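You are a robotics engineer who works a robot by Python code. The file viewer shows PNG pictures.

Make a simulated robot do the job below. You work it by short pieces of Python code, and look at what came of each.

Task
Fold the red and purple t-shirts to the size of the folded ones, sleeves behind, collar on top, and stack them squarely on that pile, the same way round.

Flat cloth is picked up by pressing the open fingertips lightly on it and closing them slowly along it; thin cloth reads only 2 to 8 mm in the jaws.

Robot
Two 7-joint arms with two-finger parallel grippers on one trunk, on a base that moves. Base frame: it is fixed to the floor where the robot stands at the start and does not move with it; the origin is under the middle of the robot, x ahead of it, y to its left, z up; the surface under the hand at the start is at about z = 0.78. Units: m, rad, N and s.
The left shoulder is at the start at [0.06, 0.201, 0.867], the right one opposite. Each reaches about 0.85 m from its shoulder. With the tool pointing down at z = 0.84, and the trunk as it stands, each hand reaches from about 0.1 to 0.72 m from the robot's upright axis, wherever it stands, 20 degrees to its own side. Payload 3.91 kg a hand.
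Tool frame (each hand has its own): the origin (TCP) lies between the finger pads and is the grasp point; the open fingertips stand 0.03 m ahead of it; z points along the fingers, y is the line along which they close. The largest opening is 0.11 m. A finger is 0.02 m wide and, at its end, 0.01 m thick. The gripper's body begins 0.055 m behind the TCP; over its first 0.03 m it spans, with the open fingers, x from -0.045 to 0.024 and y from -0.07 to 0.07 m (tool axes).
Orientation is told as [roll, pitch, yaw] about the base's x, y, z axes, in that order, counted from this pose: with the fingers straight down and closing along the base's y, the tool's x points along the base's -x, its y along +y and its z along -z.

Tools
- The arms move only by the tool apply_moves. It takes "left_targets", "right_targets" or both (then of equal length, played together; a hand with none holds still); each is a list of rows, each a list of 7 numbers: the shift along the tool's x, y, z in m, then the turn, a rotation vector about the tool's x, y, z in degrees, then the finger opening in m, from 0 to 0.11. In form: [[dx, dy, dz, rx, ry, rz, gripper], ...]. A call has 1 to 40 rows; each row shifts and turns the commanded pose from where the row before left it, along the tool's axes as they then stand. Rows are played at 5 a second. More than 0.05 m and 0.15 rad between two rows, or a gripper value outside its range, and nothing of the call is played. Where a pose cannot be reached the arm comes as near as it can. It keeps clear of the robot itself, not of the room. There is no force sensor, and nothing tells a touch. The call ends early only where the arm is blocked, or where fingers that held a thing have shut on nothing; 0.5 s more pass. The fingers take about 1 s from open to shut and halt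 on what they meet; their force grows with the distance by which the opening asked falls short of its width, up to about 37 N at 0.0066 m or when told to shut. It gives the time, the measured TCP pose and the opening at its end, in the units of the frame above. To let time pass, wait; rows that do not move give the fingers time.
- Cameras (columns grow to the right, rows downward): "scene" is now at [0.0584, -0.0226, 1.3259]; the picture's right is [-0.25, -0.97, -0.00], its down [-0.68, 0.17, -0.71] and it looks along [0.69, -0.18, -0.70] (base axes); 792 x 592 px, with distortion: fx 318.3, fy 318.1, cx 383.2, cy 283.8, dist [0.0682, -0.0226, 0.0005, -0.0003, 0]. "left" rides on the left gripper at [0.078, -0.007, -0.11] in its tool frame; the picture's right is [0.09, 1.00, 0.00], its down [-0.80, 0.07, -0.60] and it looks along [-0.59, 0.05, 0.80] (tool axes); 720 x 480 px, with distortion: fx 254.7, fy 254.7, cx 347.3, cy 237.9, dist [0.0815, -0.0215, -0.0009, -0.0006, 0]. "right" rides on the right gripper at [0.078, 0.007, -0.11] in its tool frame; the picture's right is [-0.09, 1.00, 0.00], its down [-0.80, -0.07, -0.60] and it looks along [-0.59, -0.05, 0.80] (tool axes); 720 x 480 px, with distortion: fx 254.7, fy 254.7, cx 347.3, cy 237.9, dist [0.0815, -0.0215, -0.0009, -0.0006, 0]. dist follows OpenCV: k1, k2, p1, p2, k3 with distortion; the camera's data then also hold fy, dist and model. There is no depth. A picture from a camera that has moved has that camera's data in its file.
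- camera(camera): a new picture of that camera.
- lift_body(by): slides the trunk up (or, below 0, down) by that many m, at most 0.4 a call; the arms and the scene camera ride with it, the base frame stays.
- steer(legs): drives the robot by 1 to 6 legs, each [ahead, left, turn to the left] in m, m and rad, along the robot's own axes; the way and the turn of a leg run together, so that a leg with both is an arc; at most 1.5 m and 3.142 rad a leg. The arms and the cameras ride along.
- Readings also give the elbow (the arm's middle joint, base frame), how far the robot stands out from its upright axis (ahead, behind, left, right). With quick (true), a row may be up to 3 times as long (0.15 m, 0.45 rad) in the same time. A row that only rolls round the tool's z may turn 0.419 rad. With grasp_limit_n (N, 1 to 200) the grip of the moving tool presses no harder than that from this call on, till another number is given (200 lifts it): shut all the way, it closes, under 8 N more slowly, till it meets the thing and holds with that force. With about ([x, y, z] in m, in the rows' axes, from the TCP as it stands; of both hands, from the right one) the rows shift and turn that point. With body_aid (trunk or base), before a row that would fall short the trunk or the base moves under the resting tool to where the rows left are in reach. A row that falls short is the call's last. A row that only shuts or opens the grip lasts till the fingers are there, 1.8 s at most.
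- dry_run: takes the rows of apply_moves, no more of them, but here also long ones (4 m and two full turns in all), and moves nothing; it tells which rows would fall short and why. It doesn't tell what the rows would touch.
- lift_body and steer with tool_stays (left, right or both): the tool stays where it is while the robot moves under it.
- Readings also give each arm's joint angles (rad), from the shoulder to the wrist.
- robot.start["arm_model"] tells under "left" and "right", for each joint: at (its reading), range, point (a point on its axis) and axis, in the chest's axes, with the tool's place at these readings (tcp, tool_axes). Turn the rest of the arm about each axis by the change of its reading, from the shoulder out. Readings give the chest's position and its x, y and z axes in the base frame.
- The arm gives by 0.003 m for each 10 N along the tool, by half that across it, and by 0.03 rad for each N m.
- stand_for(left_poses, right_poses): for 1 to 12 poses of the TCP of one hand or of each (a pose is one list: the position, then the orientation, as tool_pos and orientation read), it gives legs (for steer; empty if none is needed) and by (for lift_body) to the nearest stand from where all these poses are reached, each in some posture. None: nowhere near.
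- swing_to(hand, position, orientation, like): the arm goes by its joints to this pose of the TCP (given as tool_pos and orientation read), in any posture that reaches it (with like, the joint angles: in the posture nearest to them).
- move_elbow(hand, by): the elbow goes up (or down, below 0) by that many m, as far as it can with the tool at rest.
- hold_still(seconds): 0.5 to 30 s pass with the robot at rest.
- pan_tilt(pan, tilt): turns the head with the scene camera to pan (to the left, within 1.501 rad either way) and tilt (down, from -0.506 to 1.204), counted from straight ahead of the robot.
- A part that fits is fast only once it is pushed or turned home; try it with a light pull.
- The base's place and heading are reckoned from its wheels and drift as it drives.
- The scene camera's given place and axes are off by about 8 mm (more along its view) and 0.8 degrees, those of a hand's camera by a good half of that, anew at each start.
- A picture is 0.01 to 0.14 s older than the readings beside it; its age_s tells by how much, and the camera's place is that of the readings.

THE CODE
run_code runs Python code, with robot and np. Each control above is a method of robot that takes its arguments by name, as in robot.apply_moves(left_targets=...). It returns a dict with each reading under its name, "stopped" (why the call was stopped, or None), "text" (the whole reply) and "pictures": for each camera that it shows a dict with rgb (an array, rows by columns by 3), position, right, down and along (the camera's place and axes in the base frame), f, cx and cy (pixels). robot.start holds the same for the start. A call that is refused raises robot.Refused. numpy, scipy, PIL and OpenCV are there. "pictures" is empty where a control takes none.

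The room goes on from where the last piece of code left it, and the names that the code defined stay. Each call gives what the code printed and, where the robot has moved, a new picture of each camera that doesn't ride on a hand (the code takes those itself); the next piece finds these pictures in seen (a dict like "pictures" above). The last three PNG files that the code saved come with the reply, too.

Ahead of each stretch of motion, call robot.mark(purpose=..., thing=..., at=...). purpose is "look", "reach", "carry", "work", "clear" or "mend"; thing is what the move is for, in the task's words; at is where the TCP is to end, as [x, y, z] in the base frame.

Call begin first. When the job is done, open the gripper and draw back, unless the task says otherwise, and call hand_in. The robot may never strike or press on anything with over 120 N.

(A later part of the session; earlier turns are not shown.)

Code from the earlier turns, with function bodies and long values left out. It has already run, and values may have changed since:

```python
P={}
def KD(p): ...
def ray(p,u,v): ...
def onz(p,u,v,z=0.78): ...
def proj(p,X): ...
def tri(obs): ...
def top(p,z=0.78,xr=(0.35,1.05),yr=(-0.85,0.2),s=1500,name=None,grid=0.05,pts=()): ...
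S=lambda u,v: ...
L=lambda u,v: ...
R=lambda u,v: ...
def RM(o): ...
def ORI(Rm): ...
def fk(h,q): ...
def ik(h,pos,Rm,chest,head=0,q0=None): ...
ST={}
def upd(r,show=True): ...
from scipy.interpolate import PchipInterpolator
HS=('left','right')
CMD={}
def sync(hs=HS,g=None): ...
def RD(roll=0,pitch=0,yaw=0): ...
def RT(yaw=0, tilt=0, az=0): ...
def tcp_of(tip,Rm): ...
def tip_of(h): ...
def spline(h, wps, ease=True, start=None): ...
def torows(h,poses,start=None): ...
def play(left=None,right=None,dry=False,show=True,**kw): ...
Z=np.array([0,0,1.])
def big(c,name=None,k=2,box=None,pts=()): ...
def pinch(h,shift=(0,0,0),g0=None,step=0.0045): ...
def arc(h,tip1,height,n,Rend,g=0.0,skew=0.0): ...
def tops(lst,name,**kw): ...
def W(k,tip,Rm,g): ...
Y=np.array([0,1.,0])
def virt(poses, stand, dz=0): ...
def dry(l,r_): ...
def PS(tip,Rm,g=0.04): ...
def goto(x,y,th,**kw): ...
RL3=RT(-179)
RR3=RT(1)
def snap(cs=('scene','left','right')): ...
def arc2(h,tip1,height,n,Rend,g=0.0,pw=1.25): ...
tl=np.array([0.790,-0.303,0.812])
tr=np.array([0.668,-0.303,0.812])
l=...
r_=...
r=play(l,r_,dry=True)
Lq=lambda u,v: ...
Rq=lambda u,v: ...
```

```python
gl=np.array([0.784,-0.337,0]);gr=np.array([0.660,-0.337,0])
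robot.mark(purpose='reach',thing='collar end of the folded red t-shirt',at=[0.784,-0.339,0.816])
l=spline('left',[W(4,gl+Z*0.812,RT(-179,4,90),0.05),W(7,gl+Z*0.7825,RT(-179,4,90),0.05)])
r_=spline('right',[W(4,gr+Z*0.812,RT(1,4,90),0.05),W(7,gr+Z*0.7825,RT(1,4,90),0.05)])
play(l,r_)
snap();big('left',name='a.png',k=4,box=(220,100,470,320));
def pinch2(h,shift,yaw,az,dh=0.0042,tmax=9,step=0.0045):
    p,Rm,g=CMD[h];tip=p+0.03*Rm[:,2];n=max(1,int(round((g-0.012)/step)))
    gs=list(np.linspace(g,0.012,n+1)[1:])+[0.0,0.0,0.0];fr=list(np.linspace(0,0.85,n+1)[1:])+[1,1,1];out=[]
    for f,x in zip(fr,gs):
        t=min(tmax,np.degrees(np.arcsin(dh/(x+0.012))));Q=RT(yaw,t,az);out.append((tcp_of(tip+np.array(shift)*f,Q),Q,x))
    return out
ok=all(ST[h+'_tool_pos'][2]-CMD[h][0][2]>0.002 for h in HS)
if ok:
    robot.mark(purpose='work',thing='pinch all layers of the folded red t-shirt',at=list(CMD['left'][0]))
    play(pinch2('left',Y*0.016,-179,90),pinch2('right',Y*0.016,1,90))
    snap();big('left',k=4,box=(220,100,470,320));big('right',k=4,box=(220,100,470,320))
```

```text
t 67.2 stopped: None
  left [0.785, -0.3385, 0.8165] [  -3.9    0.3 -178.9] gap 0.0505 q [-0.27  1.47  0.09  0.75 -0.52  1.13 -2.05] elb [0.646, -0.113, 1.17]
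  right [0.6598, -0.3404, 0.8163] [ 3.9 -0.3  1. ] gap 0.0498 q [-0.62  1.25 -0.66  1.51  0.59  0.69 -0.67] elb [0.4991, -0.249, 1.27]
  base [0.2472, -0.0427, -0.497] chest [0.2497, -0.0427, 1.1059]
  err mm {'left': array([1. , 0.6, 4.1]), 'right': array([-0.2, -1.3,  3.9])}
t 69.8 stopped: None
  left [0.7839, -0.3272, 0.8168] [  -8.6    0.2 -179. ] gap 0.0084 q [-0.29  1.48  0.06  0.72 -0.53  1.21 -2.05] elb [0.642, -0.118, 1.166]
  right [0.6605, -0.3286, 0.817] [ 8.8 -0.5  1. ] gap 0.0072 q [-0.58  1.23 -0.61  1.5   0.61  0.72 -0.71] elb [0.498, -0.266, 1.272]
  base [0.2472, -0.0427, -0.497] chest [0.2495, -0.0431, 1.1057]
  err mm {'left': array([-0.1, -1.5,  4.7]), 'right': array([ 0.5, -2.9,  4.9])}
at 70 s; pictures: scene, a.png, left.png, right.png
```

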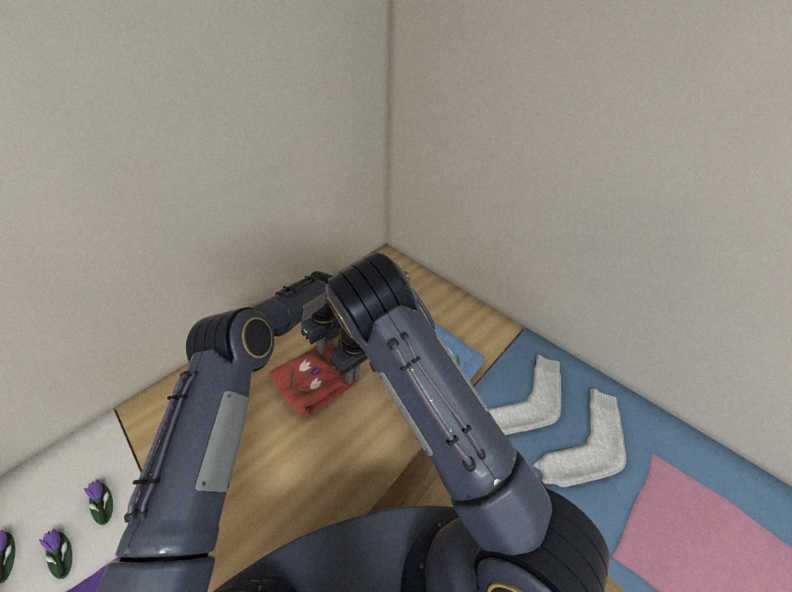

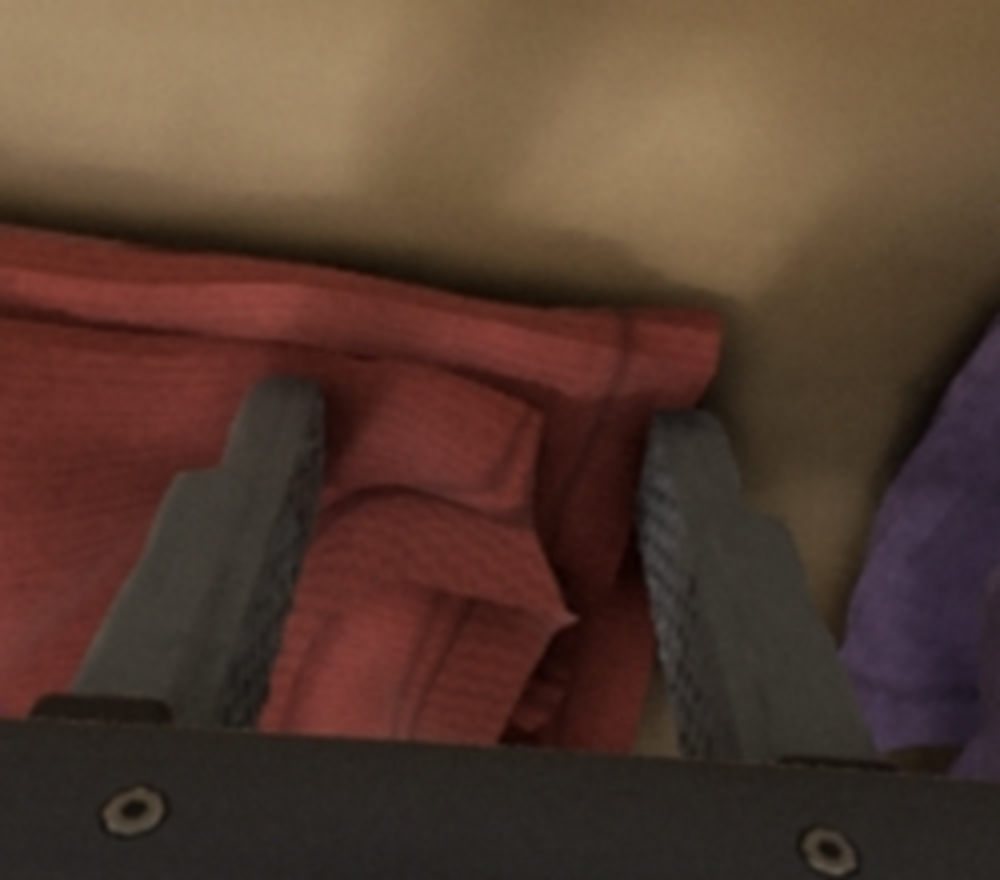

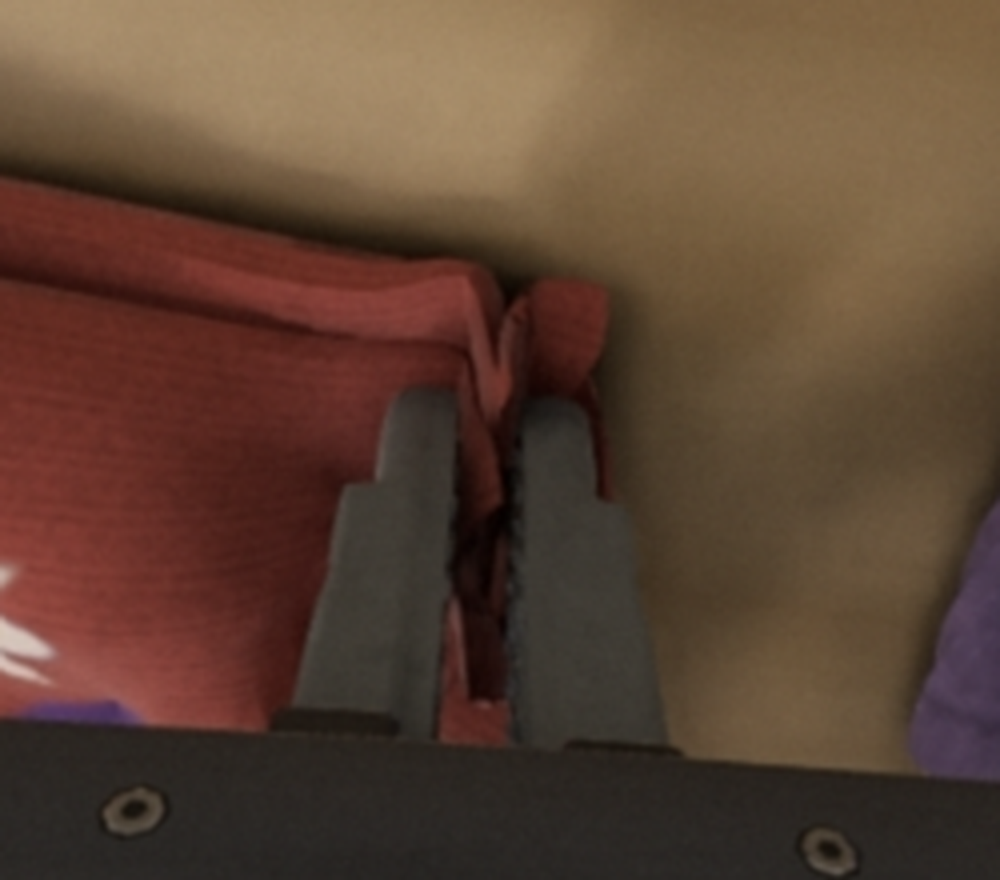

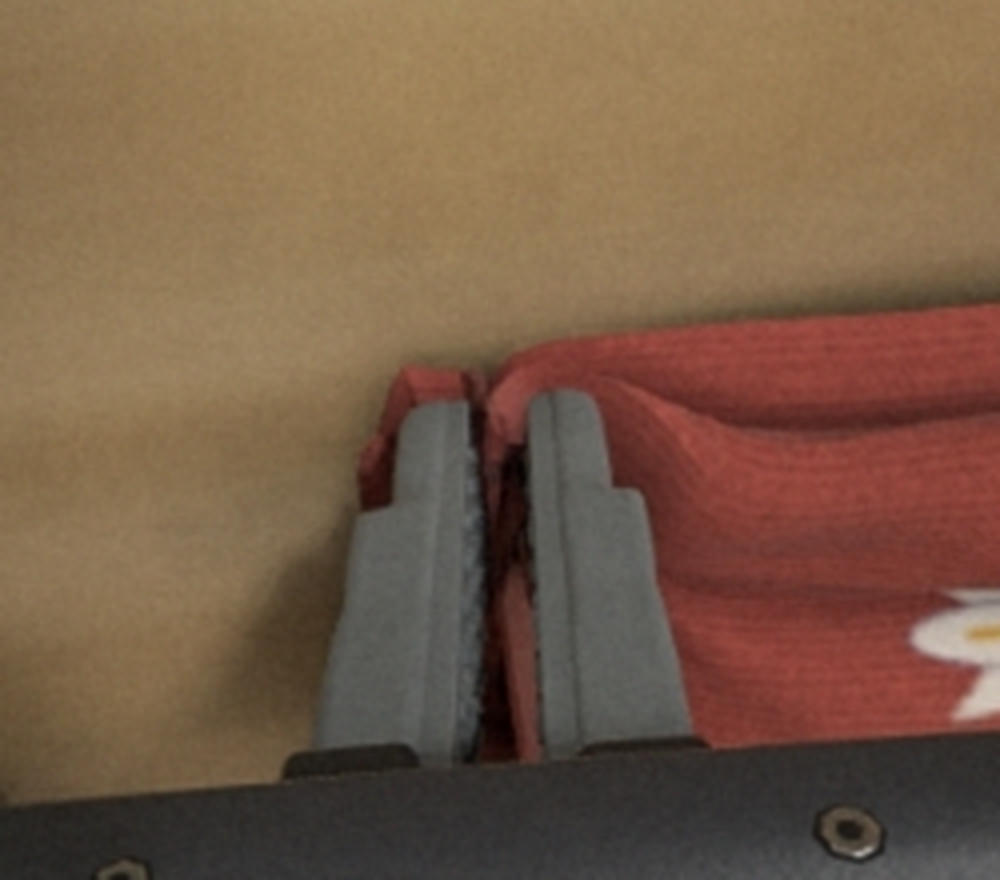

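```python
def pair(mid,psi,half,tilt=0,g=0.0):
    # psi: direction (deg) in which the collar end points; left hand is on its left
    a=np.radians(psi);n=np.array([-np.sin(a),np.cos(a),0]);mid=np.array(mid,float)
    return PS(mid+n*half,RT(psi-90,tilt,psi+180),g),PS(mid-n*half,RT(psi+90,tilt,psi+180),g)
def pairpath(wps,half,start):
    # wps: (row, mid, psi, tilt)
    ks=[0]+[w[0] for w in wps];A=np.array([np.r_[start[0],start[1],start[2]]]+[np.r_[w[1],w[2],w[3]] for w in wps])
    I=PchipInterpolator(ks,A)(np.arange(1,ks[-1]+1));o=[pair(a[:3],a[3],half,a[4]) for a in I]
    return [x[0] for x in o],[x[1] for x in o]
tl=CMD['left'][0]+0.03*CMD['left'][1][:,2];tr=CMD['right'][0]+0.03*CMD['right'][1][:,2]
mid=(tl+tr)/2;half=np.linalg.norm(tl-tr)/2;print(mid,half)
wps=[(3,mid+[0,0.003,0.025],-89,8),(12,mid+[-0.01,0.05,0.20],-89,0),(20,[0.63,-0.35,1.03],-55,0),(32,[0.47,-0.540,1.02],2.7,0)]
l,r_=pairpath(wps,half,(mid,-89,9))
play(l,r_,dry=True)
lay=[pair([0.46,-0.542,0.99],2.7,half),pair([0.53,-0.539,0.93],2.7,half,10),pair([0.614,-0.535,0.83],2.7,half,20),pair([0.68,-0.532,0.82],2.7,half,0)]
print(dry(l[2::3]+[x[0] for x in lay],r_[2::3]+[x[1] for x in lay]))
```

```text
[ 0.722  -0.321   0.7825] 0.062
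left rows 32 max step 0.0282 turn 0.099
right rows 32 max step 0.0255 turn 0.099
every row is in reach
every row is in reach
at 74 s; pictures: scene
```

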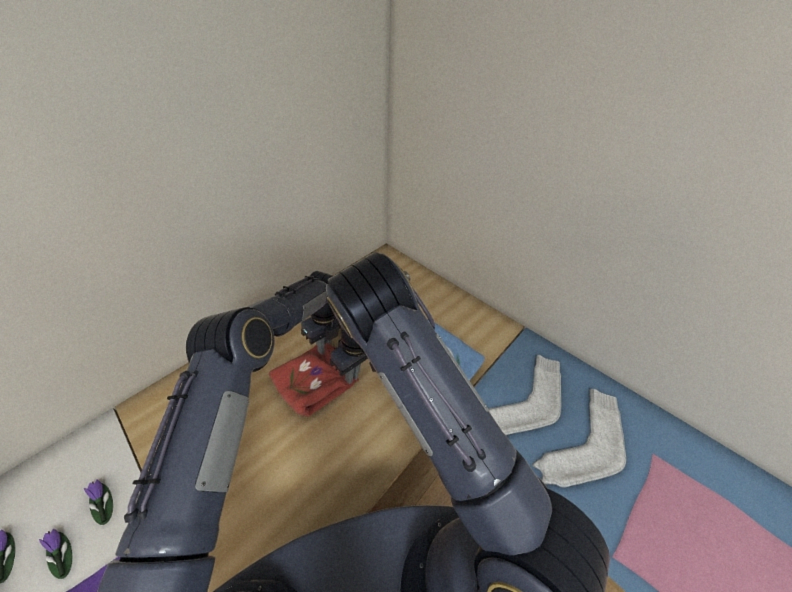

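```python
robot.mark(purpose='carry',thing='folded red t-shirt to the pile',at=[0.614,-0.473,0.85])
play(l[:13],r_[:13])
snap();big('left');big('right')
```

```text
t 77.6 stopped: None
  left [0.7703, -0.2703, 1.0227] [  -0.1    0.  -178.2] gap 0.008 q [-0.27  0.9   0.15  1.17 -0.47  1.25 -2.05] elb [0.623, -0.012, 1.329]
  right [0.6461, -0.2764, 1.0225] [-0.2  0.3  1.9] gap 0.0046 q [-1.06  0.91 -0.89  1.58  0.38  1.06 -0.39] elb [0.389, -0.179, 1.381]
  base [0.2472, -0.0427, -0.497] chest [0.2504, -0.0427, 1.1066]
  err mm {'left': array([0.2, 0.7, 1.3]), 'right': array([-0.1, -1.2,  1.1])}
at 78 s; pictures: scene, left.png, right.png
```

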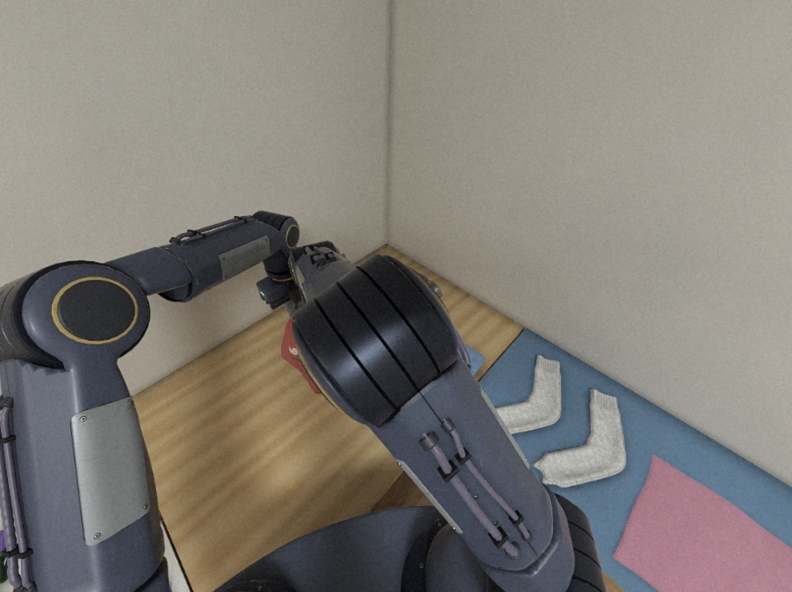

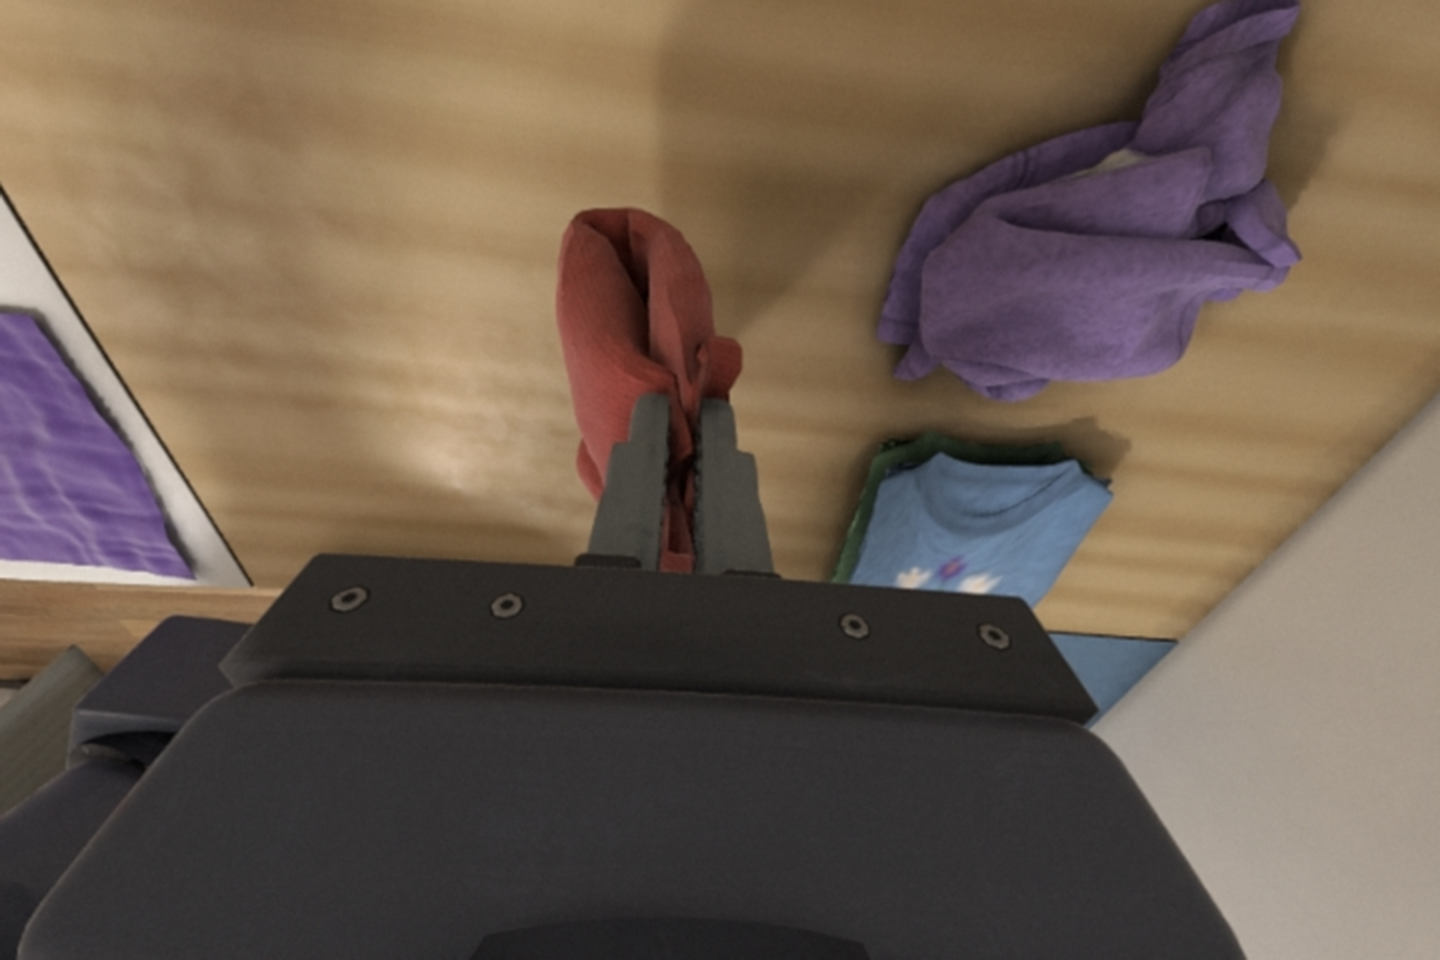

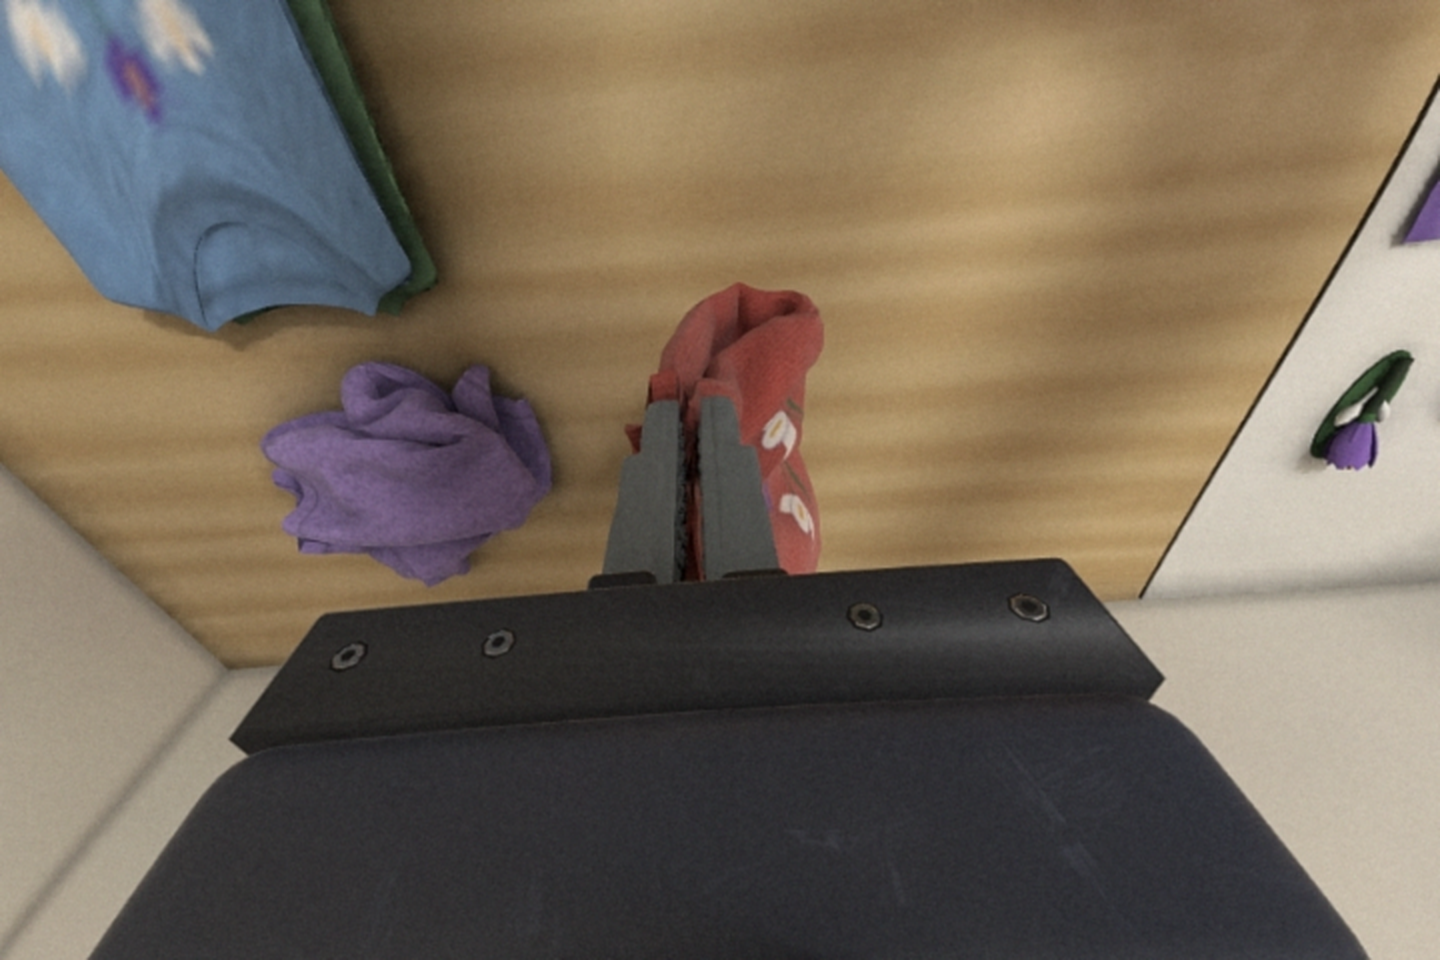

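```python
r=robot.camera(camera='scene');print(r['text'])
print({h:(CMD[h][0],CMD[h][2]) for h in HS},l[12][0],r_[12][0])
snap();big('left',k=4,box=(220,70,470,300));big('right',k=4,box=(240,100,490,320))
```

```text
taken
{'left': (array([ 0.7701, -0.271 ,  1.0214]), 0.0), 'right': (array([ 0.6462, -0.2752,  1.0214]), 0.0)} [ 0.7701 -0.271   1.0214] [ 0.6462 -0.2752  1.0214]
at 80 s; pictures: left.png, right.png
```

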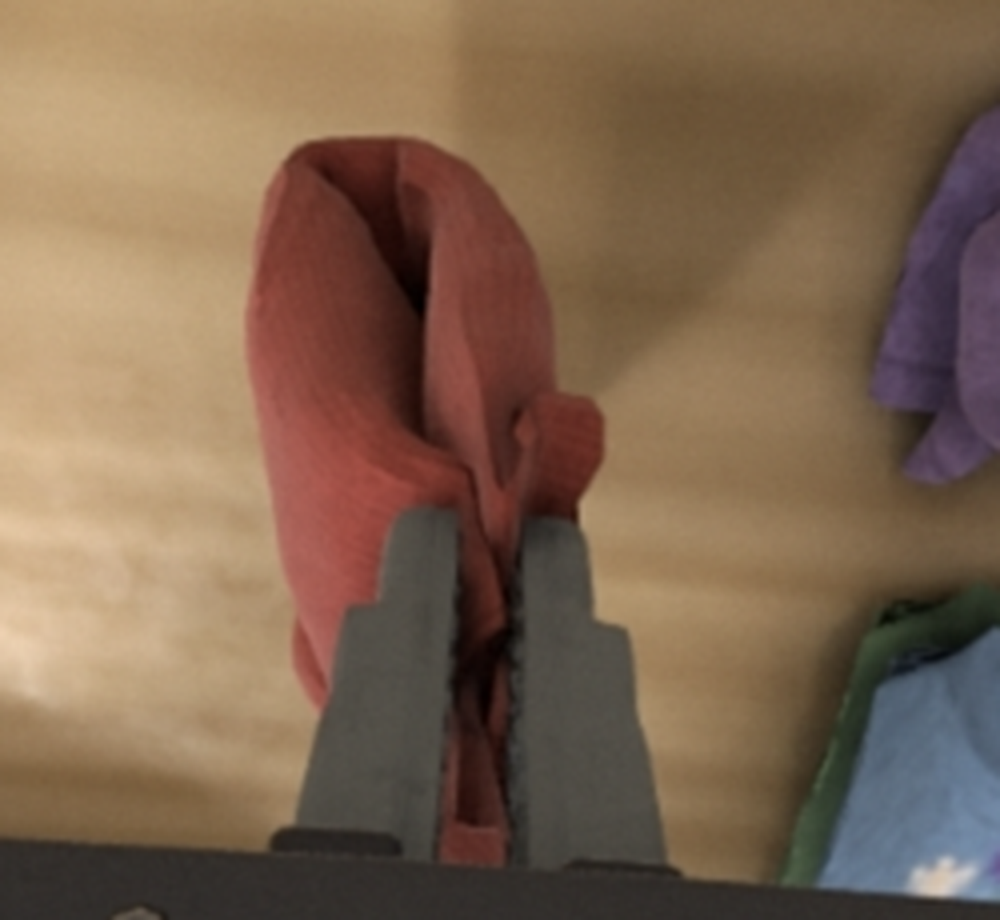

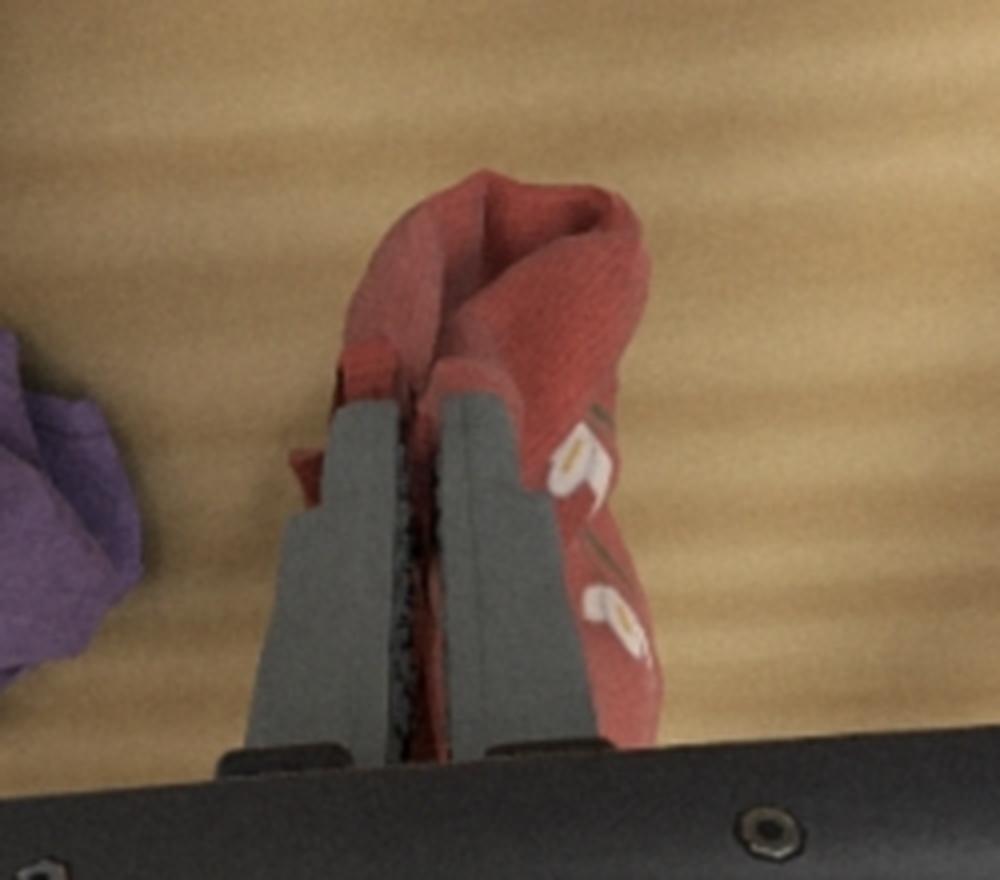

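```python
robot.mark(purpose='carry',thing='folded red t-shirt to the pile',at=[0.614,-0.473,0.85])
play(l[13:],r_[13:])
snap();big('left');big('right');big('scene',k=4,box=(330,230,560,430))
```

```text
t 85.3 stopped: None
  left [0.4665, -0.4784, 1.0511] [  0.1  -0.2 -87.4] gap 0.0076 q [-1.01  1.25 -0.1   0.76 -0.1   1.42 -0.03] elb [0.441, -0.167, 1.301]
  right [0.4721, -0.6031, 1.0506] [-0.3  0.2 92.5] gap 0.0046 q [-0.2   0.46 -0.68  1.54 -0.04  1.08 -2.51] elb [0.296, -0.384, 1.402]
  base [0.2472, -0.0427, -0.497] chest [0.2489, -0.0444, 1.1063]
  err mm {'left': array([-0.6, -0.3,  1.1]), 'right': array([-0.8, -1.2,  0.6])}
at 86 s; pictures: scene, left.png, right.png, scene.png
```

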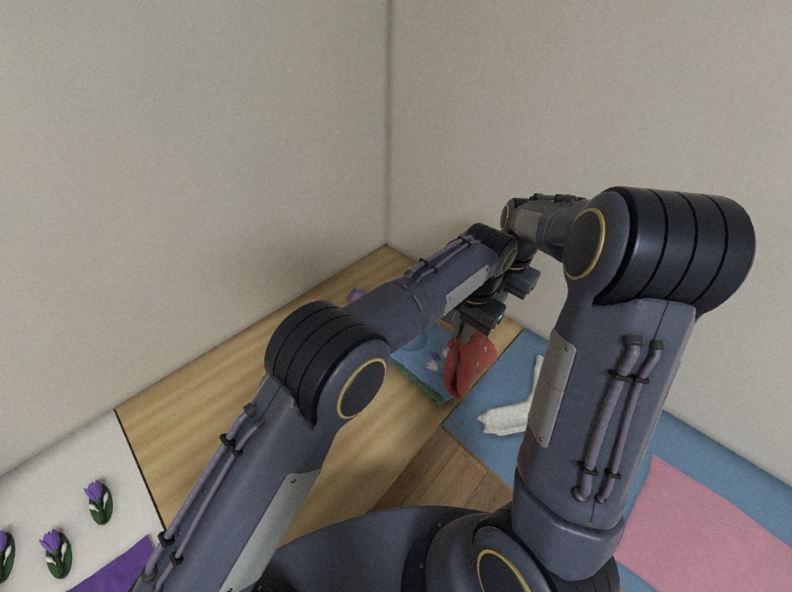

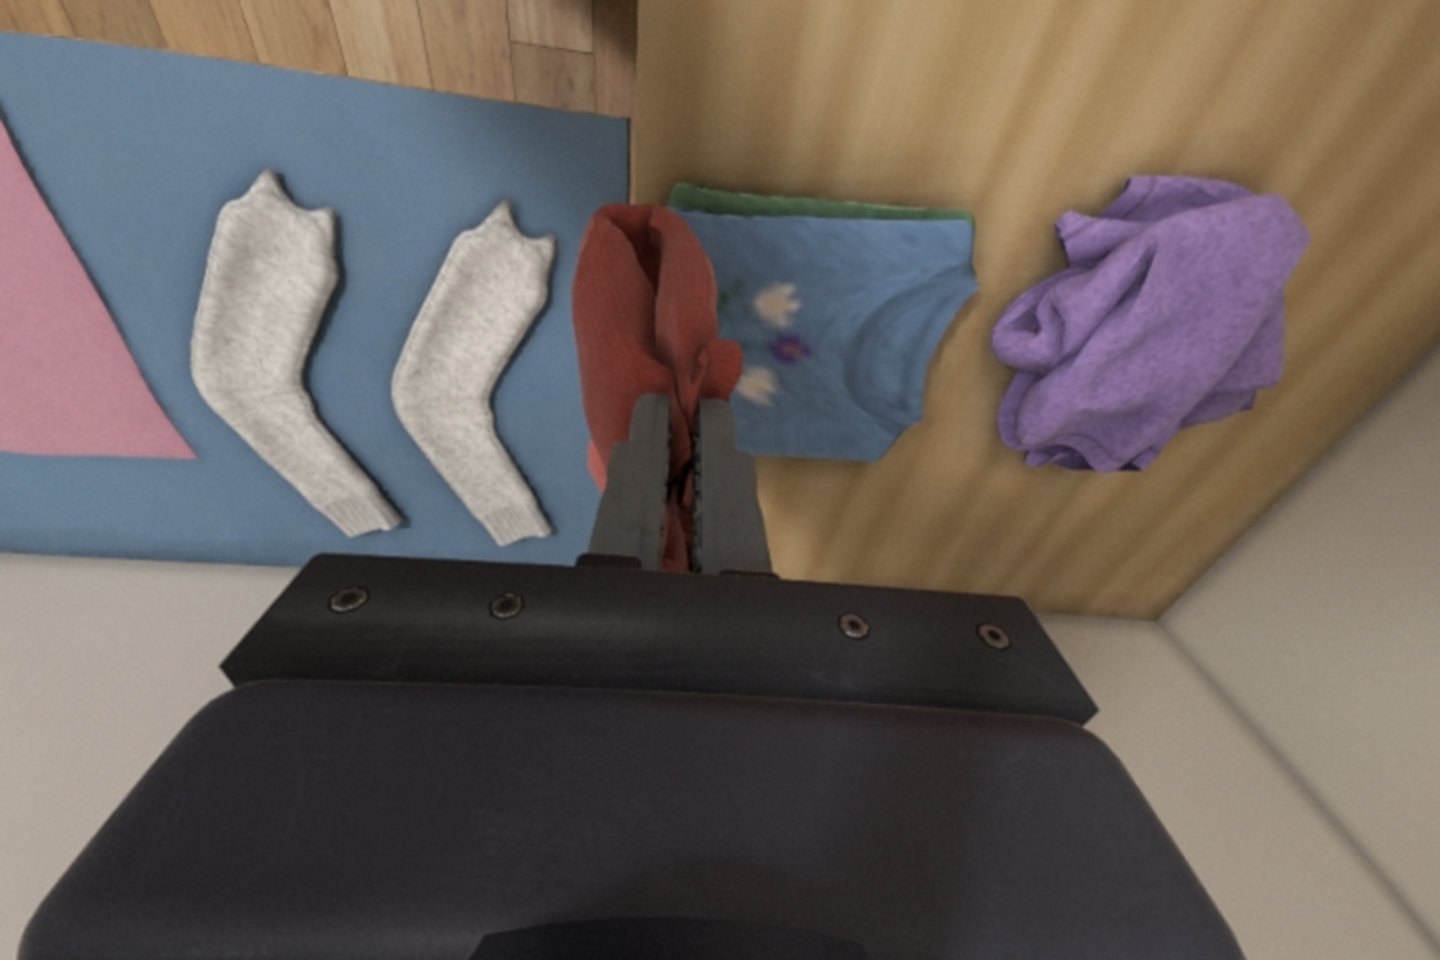

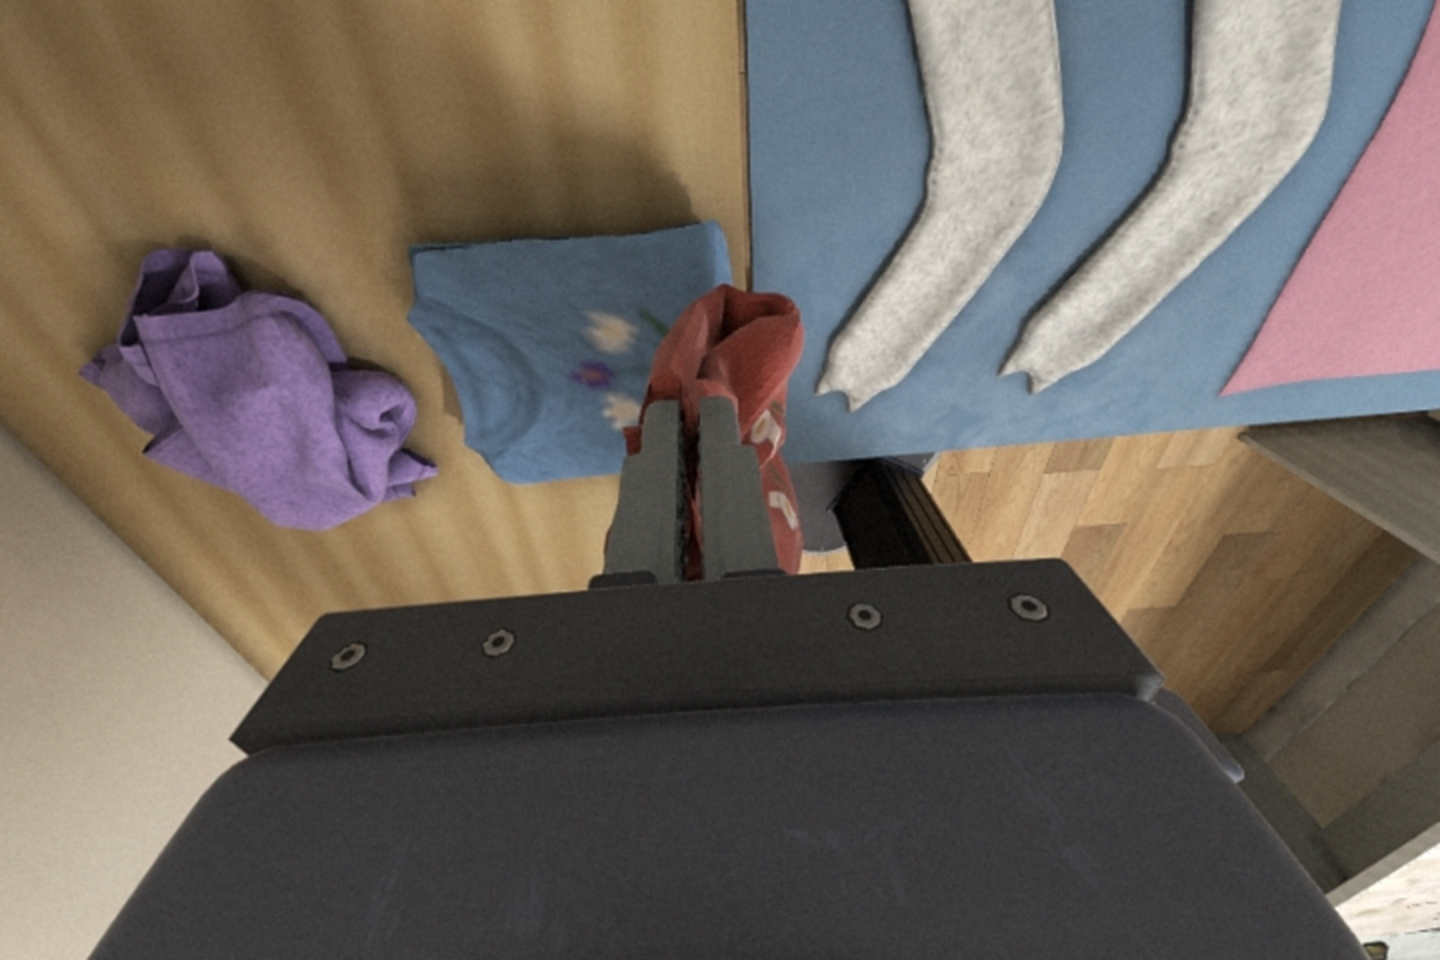

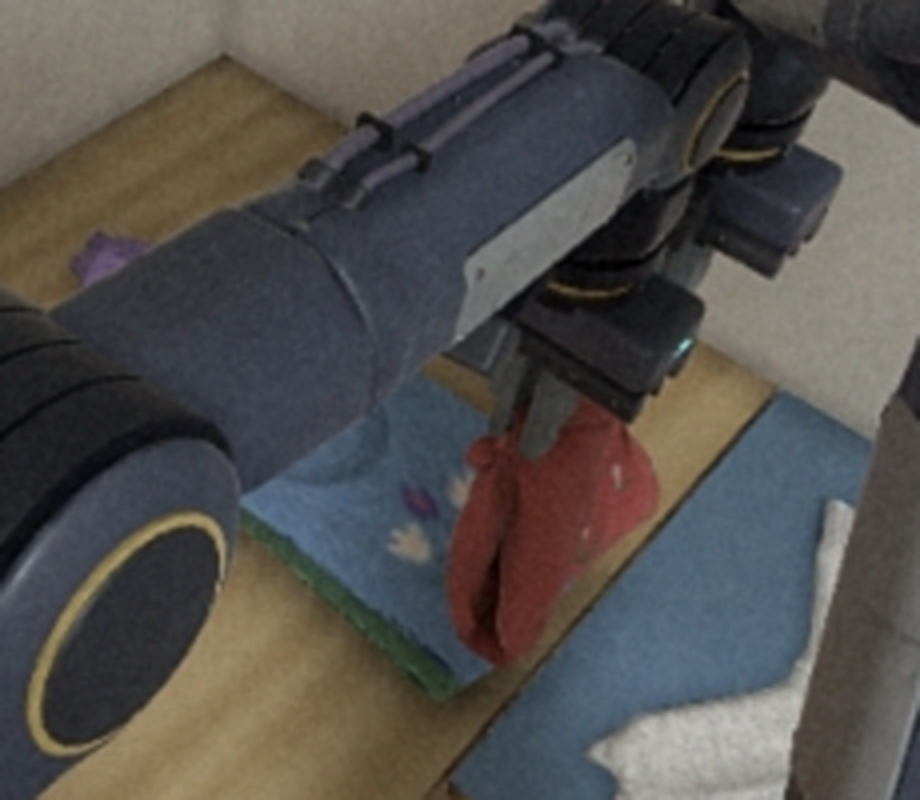

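```python
P5=dict(P)
Sq=lambda u,v:(P['scene'],330+(u+.5)/4-.5,230+(v+.5)/4-.5)
print('left bottom',tri([Lq(612,205),Sq(505,663)]),tri([Lq(660,206),Sq(470,648)]))
for z in (0.85,0.87): print('right bottom',z,onz(*Rq(725,285),z),onz(*Rq(785,294),z))
print('flower',tri([Lq(790,348),Rq(593,374)]),tri([Lq(777,303),Rq(622,411)]),tri([Lq(757,385),Rq(609,331)]))
print('far right corner',tri([Lq(880,460),Rq(411,251)]),'far left',tri([Lq(972,222),Rq(507,483)]))
print('near right',onz(*Rq(718,224),0.803),'blue left edge',onz(*Lq(690,213),0.803),'green',onz(*Lq(678,183),0.79),onz(*Lq(972,213),0.79))
tops([(P['left'],0.805),(P['right'],0.805)],'a.png',xr=(0.40,0.72),yr=(-0.67,-0.40),s=3000,grid=0.02)
```

```text
left bottom (array([ 0.4275, -0.4487,  0.8692]), [0.0012, 0.0012]) (array([ 0.4505, -0.4488,  0.8532]), [0.0007, 0.0007])
right bottom 0.85 [ 0.4546 -0.5973  0.85  ] [ 0.4195 -0.5906  0.85  ]
right bottom 0.87 [ 0.4555 -0.6029  0.87  ] [ 0.4226 -0.5966  0.87  ]
flower (array([ 0.5481, -0.5299,  0.8154]), [0.0006, 0.0006]) (array([ 0.531 , -0.5003,  0.8173]), [0.0004, 0.0004]) (array([ 0.5316, -0.5607,  0.8152]), [0.001, 0.001])
far right corner (array([ 0.6447, -0.6135,  0.8155]), [0.0012, 0.0012]) far left (array([ 0.6317, -0.4403,  0.8222]), [0.0006, 0.0006])
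near right [ 0.4568 -0.6204  0.803 ] blue left edge [ 0.4671 -0.4586  0.803 ] green [ 0.4579 -0.4458  0.79  ] [ 0.645  -0.4394  0.79  ]
at 86 s; pictures: a.png
```

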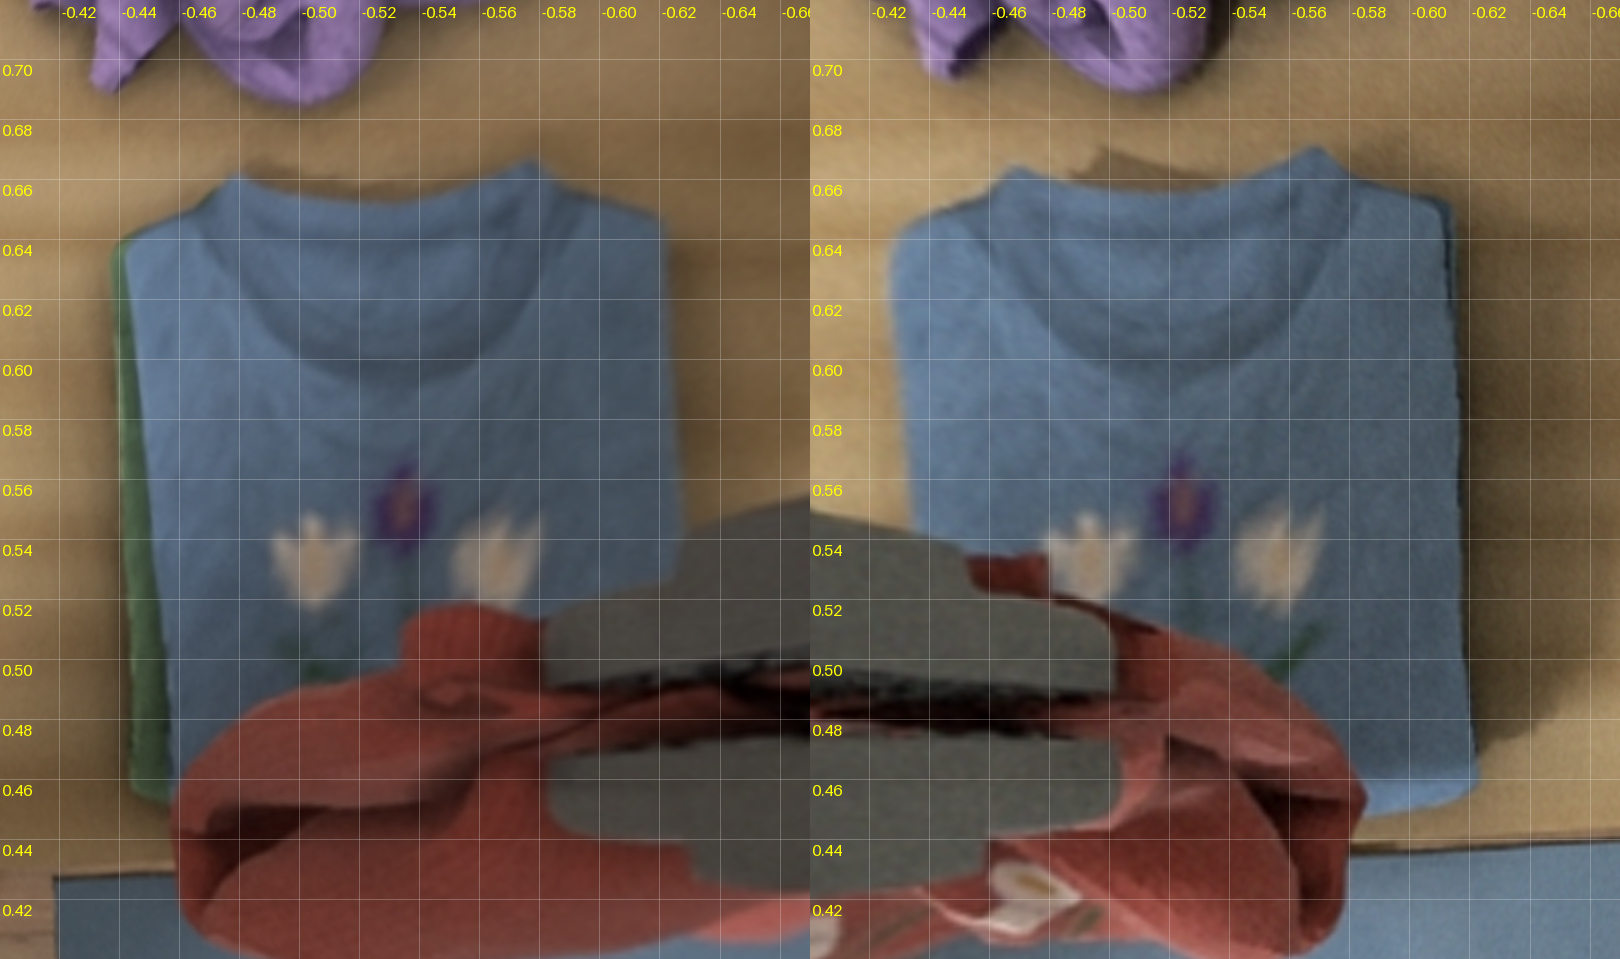

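```python
wps=[(4,[0.478,-0.552,0.988],3.8,0),(8,[0.508,-0.549,0.962],3.8,3),(13,[0.558,-0.542,0.914],3.8,8),(18,[0.593,-0.537,0.866],3.8,13),(22,[0.606,-0.535,0.838],3.8,15)]
l,r_=pairpath(wps,half,([0.47,-0.540,1.02],2.7,0))
r=play(l,r_,dry=True)
if 'every row is in reach' in r['text']:
    robot.mark(purpose='carry',thing='lay the folded red t-shirt on the pile',at=list(l[-1][0]))
    play(l,r_)
    snap();big('left');big('right');tops([(P['left'],0.825),(P['right'],0.825),(P['scene'],0.825)],'a.png',xr=(0.40,0.72),yr=(-0.66,-0.41),s=2600,grid=0.02)
```

```text
left rows 22 max step 0.0153 turn 0.019
right rows 22 max step 0.0153 turn 0.019
every row is in reach
t 91.9 stopped: None
  left [0.6102, -0.4737, 0.8684] [-14.8  -0.1 -86.2] gap 0.0072 q [-0.6   1.61 -0.02  0.47 -0.03  1.35 -0.36] elb [0.554, -0.188, 1.16]
  right [0.6178, -0.5979, 0.8683] [14.8 -0.2 93.6] gap 0.0046 q [-0.1   1.21 -0.61  0.94  0.05  1.22 -2.31] elb [0.474, -0.409, 1.229]
  base [0.2472, -0.0427, -0.497] chest [0.25, -0.0443, 1.1056]
  err mm {'left': array([ 0.6, -1.1,  1.4]), 'right': array([-0.1, -1.6,  1.3])}
at 92 s; pictures: scene, left.png, right.png, a.png
```

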